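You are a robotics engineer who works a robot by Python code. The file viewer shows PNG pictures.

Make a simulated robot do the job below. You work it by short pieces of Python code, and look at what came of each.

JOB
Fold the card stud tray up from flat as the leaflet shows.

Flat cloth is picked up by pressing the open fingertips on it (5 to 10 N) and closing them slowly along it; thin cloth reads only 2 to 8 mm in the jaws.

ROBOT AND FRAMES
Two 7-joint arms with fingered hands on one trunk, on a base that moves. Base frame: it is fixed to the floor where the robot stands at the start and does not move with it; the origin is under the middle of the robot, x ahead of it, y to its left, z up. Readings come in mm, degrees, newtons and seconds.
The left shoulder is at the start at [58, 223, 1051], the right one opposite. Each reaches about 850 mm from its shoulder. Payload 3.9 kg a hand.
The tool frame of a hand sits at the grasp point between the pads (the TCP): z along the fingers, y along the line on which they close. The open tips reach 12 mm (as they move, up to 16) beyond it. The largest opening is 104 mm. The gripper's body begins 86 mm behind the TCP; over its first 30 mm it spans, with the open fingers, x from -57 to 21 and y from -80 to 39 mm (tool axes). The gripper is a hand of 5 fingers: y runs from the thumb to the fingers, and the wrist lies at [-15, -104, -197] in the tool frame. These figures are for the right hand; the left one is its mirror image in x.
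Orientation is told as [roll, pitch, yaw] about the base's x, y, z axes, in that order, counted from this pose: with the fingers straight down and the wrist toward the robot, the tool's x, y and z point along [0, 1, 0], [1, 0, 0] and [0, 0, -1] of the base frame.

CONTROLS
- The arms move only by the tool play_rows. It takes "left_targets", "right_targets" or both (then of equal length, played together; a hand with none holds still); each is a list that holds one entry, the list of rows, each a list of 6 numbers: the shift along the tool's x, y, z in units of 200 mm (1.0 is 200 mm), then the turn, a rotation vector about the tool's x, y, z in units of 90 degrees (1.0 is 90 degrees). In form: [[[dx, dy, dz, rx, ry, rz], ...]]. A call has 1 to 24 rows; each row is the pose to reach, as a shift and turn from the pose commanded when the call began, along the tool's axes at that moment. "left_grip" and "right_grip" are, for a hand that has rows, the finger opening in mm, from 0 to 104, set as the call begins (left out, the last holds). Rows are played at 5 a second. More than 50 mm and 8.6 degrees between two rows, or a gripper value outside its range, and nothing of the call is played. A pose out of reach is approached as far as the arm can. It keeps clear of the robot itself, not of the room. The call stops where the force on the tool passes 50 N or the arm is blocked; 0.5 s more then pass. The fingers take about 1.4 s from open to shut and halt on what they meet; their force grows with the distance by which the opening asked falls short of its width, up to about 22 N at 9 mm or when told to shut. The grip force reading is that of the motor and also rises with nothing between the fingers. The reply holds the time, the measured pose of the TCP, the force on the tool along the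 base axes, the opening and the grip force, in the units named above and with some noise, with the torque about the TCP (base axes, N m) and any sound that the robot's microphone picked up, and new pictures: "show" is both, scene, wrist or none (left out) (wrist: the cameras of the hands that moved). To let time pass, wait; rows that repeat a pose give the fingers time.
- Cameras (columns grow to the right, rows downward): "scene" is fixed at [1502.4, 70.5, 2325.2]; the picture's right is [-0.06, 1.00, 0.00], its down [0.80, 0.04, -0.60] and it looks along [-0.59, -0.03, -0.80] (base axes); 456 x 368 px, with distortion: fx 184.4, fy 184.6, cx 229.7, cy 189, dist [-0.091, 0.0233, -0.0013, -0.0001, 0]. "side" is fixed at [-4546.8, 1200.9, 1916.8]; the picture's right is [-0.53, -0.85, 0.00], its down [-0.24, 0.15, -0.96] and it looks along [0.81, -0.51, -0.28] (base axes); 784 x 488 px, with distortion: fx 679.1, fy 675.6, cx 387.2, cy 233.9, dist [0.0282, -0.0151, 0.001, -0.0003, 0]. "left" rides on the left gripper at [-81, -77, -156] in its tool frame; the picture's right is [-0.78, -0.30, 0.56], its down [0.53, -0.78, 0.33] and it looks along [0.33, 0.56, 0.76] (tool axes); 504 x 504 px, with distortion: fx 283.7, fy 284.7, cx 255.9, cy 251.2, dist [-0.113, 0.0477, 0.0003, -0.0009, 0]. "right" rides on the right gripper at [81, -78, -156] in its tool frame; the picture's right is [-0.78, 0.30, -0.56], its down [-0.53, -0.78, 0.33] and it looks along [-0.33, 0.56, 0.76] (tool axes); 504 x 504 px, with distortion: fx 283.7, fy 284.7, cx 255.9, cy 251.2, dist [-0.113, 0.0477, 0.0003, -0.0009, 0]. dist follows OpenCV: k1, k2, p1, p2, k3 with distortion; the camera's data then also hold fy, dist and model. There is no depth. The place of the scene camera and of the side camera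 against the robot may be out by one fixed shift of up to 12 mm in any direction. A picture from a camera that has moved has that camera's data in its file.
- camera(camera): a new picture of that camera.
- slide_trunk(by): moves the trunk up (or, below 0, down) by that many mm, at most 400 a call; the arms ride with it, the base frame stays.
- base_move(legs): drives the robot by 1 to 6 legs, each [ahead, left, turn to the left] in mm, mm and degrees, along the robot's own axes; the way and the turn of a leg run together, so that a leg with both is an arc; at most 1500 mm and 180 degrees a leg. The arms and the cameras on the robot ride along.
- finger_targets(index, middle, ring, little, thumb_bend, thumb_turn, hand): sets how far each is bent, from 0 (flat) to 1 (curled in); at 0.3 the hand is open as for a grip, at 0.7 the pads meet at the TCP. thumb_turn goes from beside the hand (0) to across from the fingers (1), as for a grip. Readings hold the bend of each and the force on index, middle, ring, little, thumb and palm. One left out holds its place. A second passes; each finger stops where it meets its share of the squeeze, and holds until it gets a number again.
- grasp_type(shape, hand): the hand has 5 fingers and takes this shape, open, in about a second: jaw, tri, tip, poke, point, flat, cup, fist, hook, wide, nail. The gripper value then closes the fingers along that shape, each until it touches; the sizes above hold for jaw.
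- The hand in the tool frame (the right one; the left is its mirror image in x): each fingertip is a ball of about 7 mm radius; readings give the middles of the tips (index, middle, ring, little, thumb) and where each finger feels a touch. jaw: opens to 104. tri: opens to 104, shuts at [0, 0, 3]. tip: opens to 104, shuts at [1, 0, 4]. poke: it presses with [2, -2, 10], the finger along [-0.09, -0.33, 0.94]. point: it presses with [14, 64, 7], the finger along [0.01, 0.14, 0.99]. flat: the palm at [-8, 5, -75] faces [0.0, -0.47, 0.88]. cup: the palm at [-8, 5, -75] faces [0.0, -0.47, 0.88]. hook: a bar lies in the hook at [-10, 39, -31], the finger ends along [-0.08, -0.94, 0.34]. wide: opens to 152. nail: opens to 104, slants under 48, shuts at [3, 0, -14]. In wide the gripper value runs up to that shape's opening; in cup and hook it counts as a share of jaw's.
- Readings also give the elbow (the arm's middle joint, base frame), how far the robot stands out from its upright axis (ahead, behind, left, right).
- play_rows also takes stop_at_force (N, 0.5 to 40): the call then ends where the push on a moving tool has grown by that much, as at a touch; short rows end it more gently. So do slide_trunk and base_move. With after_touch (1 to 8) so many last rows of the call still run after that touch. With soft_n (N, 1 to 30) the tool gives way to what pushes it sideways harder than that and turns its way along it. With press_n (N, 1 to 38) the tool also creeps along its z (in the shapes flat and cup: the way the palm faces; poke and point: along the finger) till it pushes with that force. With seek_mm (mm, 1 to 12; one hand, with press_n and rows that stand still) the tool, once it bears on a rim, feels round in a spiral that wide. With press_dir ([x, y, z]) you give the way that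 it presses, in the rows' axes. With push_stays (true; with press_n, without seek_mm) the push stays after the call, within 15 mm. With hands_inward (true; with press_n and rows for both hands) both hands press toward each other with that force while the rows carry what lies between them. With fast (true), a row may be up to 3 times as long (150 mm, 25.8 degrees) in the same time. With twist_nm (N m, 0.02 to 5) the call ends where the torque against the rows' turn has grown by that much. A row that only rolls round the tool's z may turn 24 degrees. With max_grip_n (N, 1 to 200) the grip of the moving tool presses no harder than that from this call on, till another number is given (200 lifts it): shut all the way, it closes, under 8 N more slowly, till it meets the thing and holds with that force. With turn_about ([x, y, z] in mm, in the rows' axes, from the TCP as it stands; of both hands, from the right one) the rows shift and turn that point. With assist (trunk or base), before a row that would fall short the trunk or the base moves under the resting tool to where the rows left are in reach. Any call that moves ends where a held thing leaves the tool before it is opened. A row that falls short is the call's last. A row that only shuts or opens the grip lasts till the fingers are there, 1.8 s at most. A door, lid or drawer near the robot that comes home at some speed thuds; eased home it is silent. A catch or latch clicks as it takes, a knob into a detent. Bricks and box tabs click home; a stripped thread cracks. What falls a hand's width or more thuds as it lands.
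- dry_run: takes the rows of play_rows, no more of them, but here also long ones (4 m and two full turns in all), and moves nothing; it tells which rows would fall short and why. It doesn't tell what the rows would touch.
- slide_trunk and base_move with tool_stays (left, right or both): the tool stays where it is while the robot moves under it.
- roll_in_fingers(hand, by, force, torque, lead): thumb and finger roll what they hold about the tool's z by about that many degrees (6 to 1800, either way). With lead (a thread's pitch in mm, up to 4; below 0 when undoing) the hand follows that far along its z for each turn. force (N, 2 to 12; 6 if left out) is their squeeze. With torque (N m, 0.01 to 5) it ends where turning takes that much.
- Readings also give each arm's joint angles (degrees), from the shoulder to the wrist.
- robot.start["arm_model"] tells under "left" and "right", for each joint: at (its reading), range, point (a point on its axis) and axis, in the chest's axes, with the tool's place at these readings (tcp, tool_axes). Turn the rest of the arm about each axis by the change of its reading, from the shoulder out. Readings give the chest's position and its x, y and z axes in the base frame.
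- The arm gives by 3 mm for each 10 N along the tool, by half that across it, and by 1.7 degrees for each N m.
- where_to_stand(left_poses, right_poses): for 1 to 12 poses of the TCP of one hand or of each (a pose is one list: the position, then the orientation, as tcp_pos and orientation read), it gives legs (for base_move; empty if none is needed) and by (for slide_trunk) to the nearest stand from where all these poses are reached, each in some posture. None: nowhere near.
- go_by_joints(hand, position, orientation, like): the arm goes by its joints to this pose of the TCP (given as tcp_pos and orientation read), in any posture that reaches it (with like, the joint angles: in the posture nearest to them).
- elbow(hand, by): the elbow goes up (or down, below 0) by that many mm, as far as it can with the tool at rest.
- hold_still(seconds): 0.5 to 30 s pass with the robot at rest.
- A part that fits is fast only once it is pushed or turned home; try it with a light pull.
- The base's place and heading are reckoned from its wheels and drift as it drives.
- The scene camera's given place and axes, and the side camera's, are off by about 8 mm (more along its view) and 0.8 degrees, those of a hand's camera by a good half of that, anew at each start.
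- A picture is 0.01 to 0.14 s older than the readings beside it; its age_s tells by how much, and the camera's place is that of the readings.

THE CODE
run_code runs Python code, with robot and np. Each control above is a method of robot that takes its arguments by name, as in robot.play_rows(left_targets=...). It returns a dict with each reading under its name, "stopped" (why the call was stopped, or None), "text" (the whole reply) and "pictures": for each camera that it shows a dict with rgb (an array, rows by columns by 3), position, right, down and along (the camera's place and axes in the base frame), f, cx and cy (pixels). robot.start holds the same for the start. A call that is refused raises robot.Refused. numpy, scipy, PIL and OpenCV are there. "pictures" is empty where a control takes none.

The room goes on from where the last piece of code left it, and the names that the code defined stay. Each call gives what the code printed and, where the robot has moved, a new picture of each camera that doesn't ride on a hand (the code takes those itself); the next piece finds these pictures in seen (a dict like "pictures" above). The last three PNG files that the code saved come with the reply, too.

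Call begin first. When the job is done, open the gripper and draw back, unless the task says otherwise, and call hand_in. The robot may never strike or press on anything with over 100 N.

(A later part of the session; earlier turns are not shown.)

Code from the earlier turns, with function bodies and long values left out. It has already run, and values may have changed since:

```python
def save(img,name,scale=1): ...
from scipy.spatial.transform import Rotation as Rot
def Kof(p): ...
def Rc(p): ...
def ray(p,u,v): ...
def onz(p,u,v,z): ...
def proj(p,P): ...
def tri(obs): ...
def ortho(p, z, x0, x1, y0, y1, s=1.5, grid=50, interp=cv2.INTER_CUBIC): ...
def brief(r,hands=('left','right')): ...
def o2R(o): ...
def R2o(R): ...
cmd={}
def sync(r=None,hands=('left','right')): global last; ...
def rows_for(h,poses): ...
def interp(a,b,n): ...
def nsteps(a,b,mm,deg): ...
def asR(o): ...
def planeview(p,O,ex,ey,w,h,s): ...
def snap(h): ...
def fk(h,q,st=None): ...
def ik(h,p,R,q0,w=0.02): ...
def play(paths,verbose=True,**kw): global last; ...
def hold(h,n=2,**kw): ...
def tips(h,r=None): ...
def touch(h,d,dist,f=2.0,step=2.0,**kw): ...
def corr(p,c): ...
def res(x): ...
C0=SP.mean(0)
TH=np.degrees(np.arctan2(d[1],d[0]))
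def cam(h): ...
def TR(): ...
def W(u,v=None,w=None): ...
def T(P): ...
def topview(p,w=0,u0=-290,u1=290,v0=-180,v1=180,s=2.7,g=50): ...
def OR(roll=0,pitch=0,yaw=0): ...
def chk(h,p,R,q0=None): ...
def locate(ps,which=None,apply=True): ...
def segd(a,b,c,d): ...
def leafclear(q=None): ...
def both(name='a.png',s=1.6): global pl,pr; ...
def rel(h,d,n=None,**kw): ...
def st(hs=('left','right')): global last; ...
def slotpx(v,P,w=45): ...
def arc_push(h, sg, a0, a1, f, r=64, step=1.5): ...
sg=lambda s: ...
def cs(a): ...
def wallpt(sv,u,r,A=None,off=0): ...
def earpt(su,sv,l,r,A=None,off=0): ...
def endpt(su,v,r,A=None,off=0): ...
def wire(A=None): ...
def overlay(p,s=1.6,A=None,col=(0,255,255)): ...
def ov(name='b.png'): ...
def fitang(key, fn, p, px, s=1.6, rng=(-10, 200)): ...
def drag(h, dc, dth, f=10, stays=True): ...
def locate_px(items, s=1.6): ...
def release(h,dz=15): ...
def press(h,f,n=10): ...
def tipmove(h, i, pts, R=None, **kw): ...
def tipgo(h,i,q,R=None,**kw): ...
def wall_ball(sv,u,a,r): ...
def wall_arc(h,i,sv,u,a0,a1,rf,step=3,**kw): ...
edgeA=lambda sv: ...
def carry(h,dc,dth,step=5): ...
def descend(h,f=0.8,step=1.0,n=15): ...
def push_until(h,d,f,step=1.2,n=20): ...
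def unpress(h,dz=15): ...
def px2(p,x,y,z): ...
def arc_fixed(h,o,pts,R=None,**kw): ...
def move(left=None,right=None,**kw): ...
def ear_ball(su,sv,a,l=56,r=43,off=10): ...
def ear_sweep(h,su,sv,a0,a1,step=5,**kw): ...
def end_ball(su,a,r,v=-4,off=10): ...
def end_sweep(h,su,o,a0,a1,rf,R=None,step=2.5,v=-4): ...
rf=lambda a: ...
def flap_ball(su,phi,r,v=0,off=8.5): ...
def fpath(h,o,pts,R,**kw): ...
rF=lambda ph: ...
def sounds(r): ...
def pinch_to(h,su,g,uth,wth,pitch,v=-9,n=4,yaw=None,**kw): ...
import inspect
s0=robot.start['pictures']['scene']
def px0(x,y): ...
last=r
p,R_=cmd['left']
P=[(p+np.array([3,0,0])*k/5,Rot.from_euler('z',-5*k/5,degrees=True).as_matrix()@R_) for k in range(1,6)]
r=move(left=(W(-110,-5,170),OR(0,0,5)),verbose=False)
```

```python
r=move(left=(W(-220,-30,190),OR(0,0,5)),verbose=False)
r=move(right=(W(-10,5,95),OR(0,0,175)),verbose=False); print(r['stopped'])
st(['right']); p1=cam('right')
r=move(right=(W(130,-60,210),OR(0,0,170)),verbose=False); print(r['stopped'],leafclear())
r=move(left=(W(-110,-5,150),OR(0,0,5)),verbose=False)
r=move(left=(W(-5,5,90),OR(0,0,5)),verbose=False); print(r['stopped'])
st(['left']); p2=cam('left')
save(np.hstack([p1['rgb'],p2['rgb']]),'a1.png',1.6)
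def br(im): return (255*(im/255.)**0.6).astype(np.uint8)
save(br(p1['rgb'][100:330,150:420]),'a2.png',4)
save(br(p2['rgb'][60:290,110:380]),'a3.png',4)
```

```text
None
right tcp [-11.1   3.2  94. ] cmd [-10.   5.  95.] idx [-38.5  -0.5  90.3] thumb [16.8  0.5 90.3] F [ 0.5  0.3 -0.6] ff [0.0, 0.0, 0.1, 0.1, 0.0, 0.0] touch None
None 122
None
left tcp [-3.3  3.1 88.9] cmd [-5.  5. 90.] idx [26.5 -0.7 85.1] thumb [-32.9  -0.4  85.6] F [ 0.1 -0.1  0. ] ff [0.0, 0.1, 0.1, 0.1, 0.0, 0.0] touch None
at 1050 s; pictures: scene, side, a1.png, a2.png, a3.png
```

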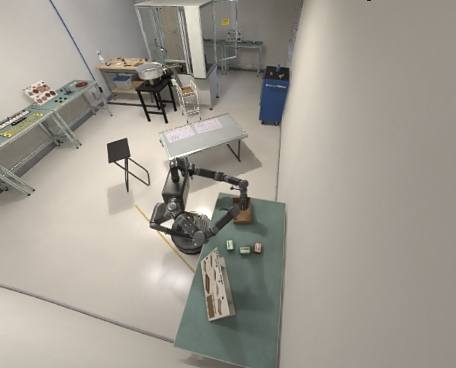

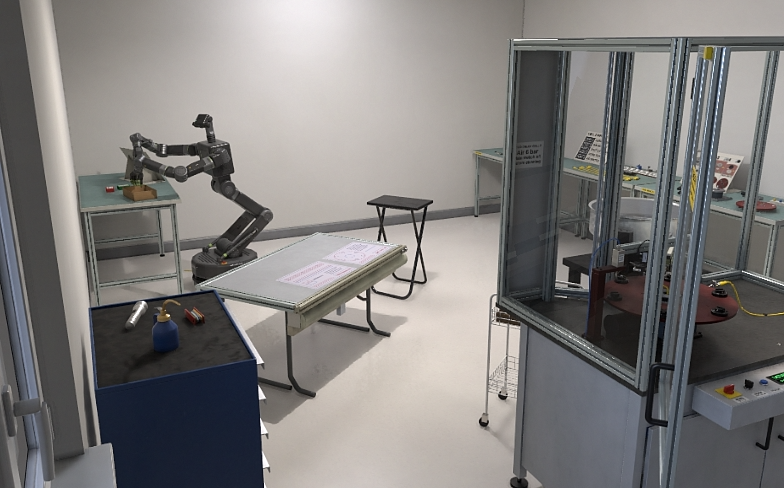

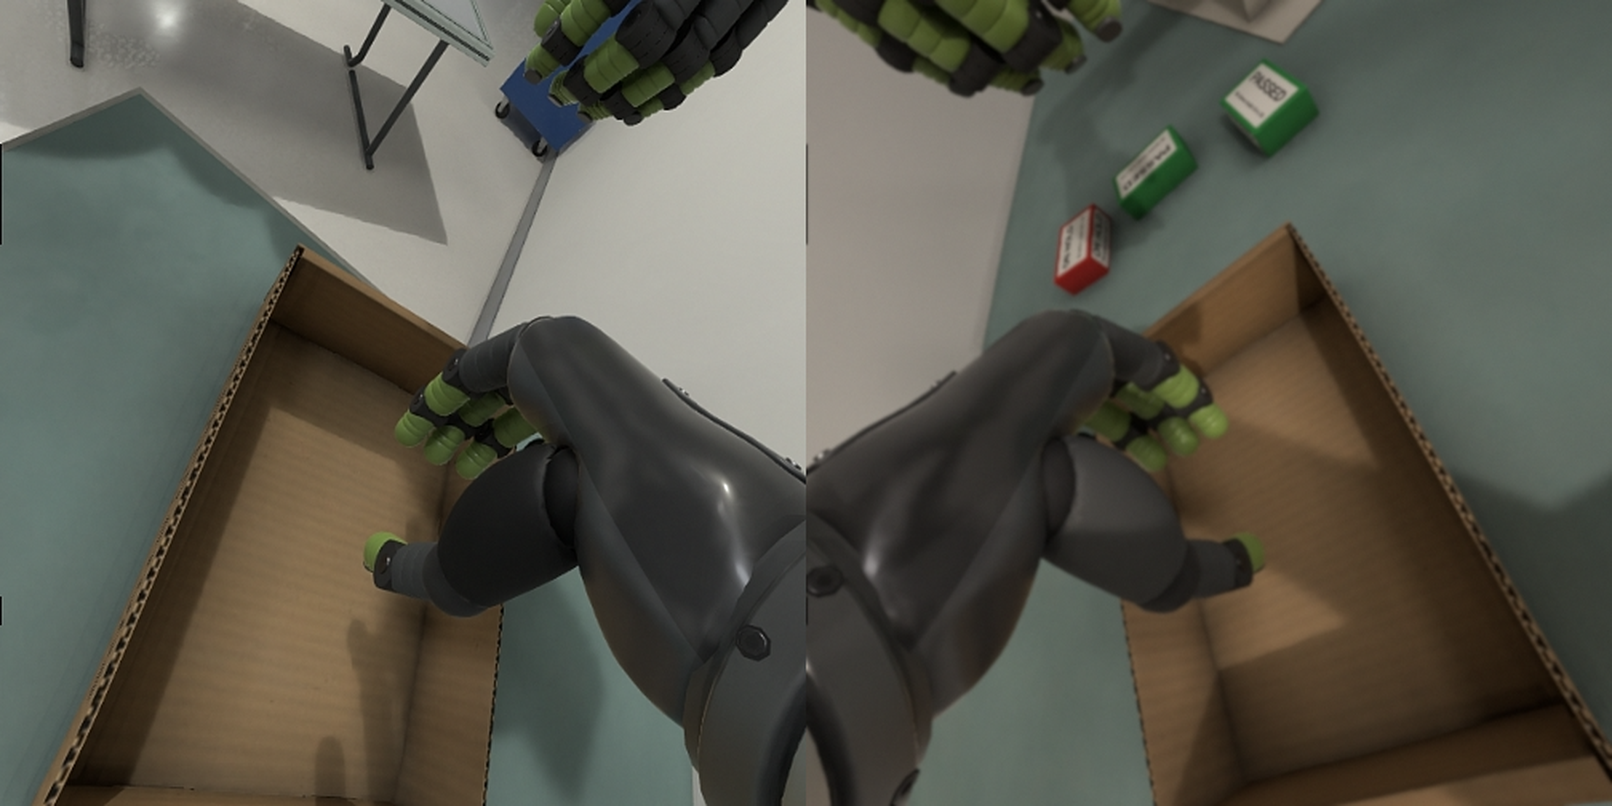

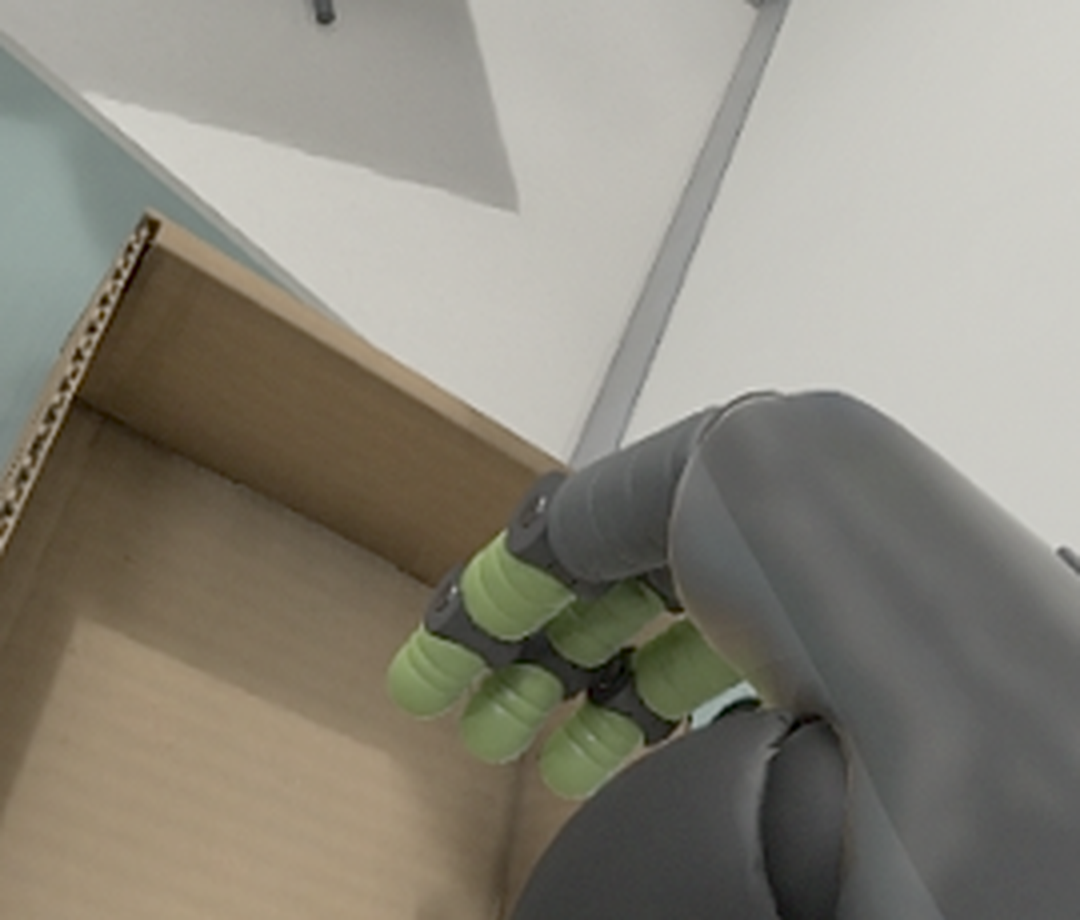

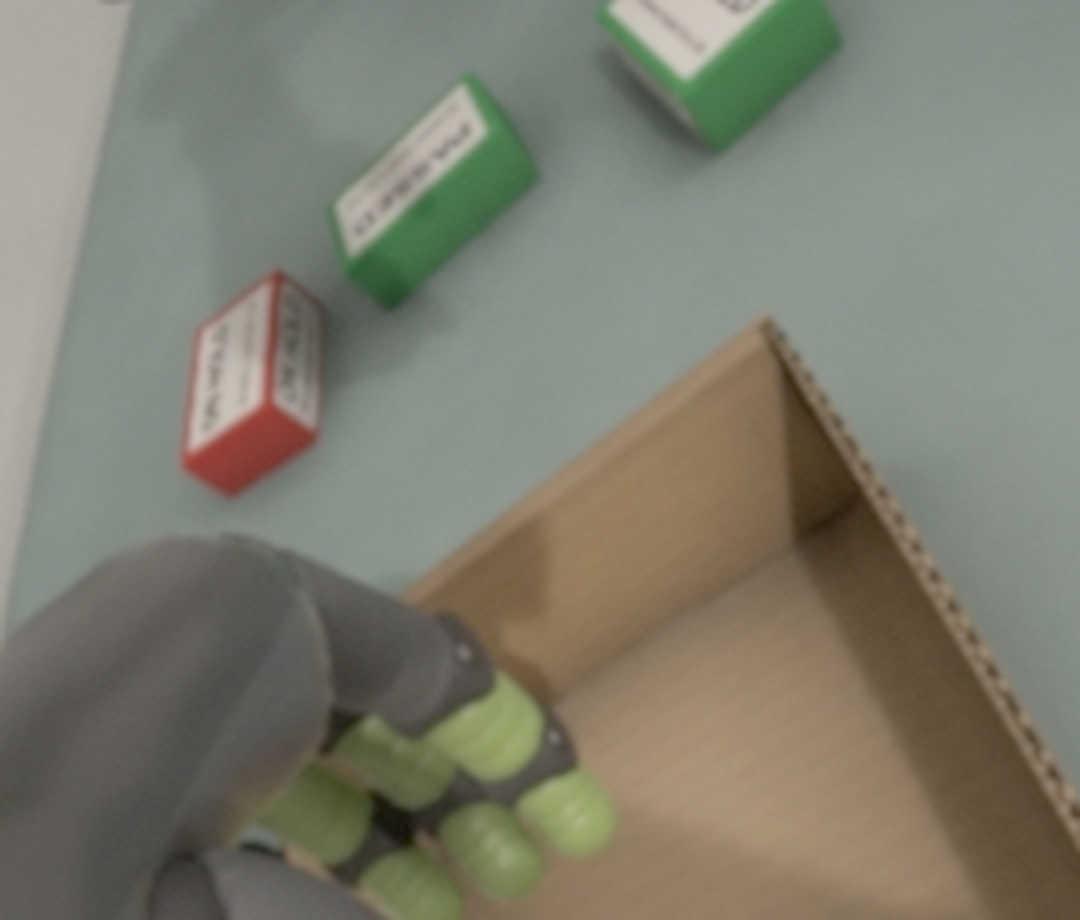

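```python
r=move(left=(W(-60,-10,190),OR(0,0,5)),verbose=False)
r=move(left=(W(-230,-70,240),OR(0,0,10)),verbose=False,left_grip=100); print(r['stopped'])
q=last['right_joint angles']
for tgt in [(90,-90,260),(70,-100,260)]:
    s=chk('right',W(tgt),OR(0,0,160),q); print(tgt,s,leafclear(s[0]))
r=move(right=(W(90,-90,260),OR(0,0,160)),verbose=False,right_grip=100); print(r['stopped'],leafclear())
r=robot.hold_still(seconds=6); sounds(r); st()
both('a1.png')
sc=robot.camera(camera='scene')['pictures']['scene']
save(np.hstack([s0['rgb'][170:340,170:310],sc['rgb'][170:340,170:310]]),'a2.png',5)
```

```text
None
(90, -90, 260) (array([ 96.,  43., -58.,  93., 103., -87., -17.]), np.float64(0.0), array([ 971., -157., 1100.])) 138
(70, -100, 260) (array([ 96.,  42., -58.,  96., 103., -86., -13.]), np.float64(0.0), array([ 965., -153., 1101.])) 137
None 138
left tcp [-229.9  -72.2  240.5] cmd [-230.  -70.  240.] idx [-173.6  -68.3  236.1] thumb [-286.4  -82.5  239. ] F [ 0.1 -0.  -0.3] ff [0.0, 0.0, 0.0, 0.0, 0.0, 0.0] touch None
right tcp [ 89.1 -93.3 256.8] cmd [ 90. -90. 260.] idx [ 33.  -79.7 254.3] thumb [ 143.8 -113.5  254.7] F [-0.1 -0.3  0.2] ff [0.0, 0.1, 0.1, 0.1, 0.0, 0.0] touch None
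at 1061 s; pictures: scene, side, a1.png, a2.png
```

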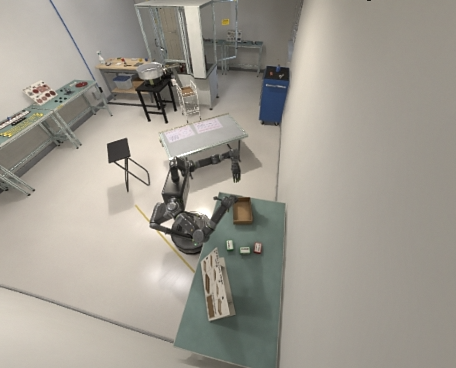

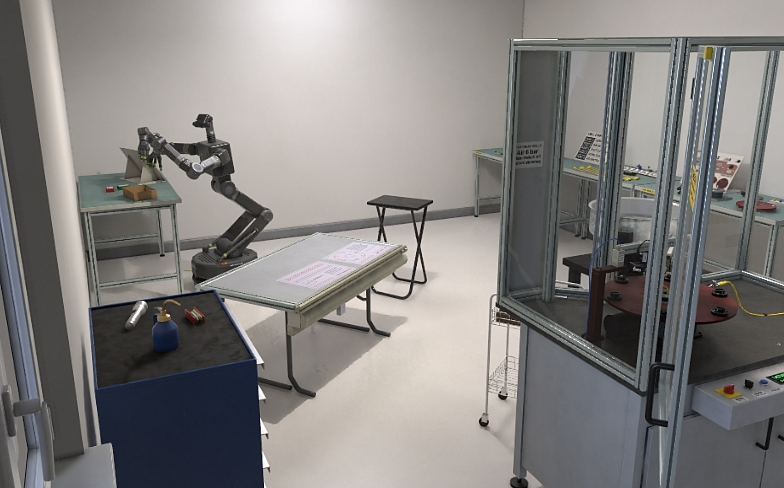

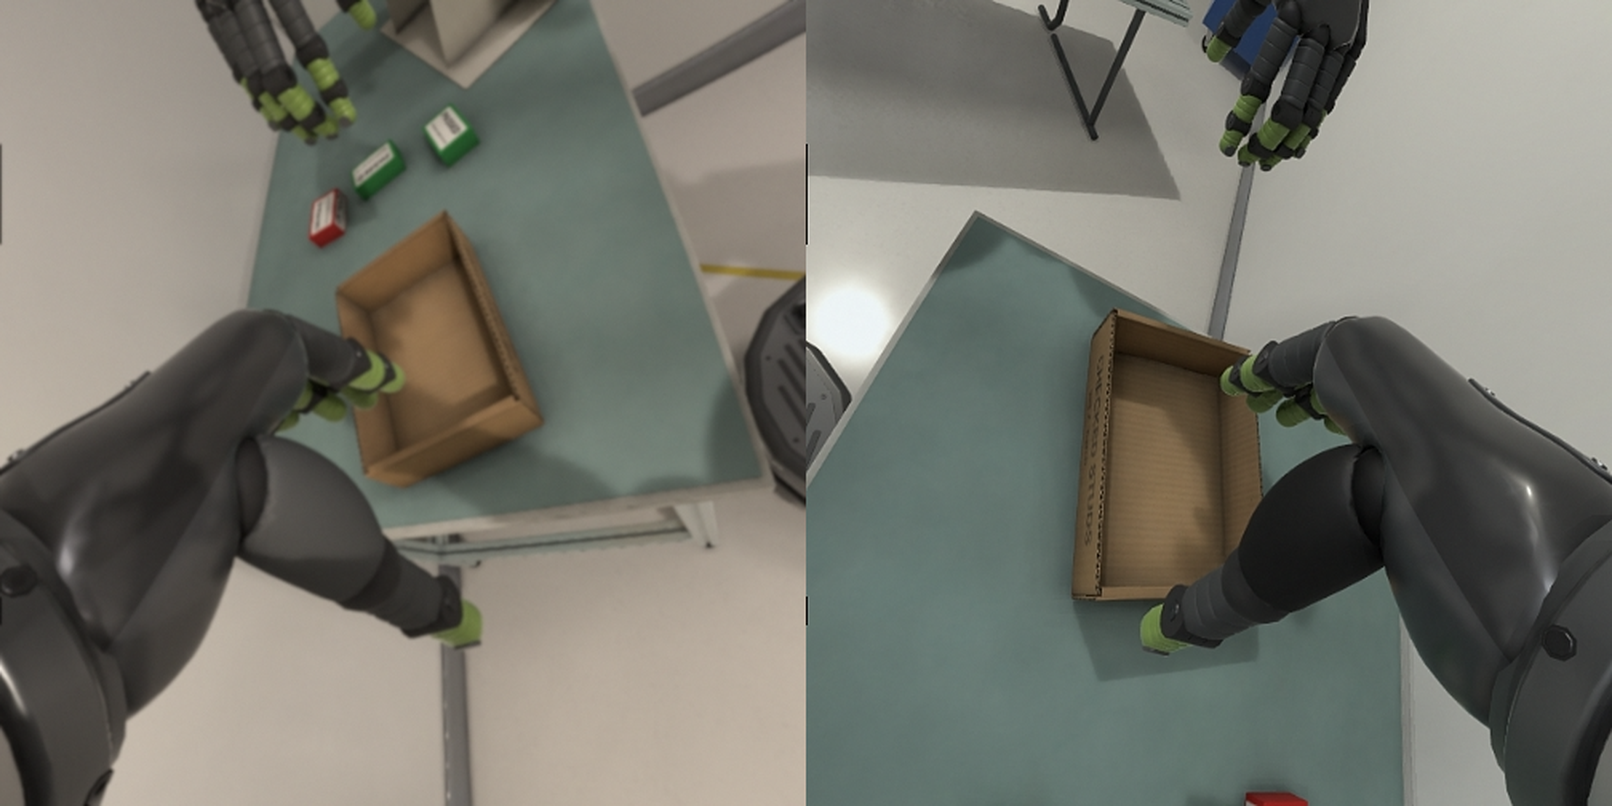

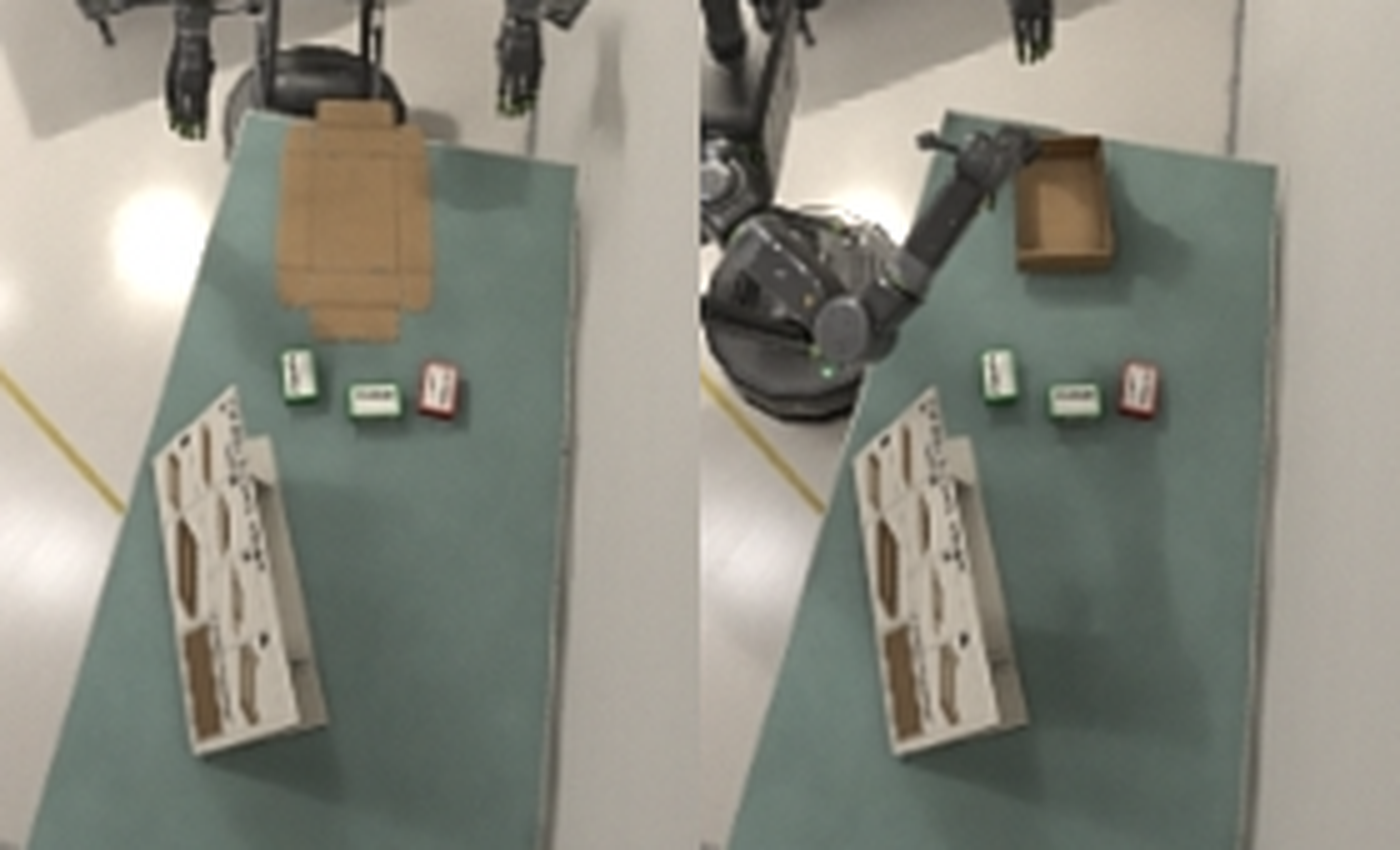

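Request:
hand_in()

```text
Handed in.
```

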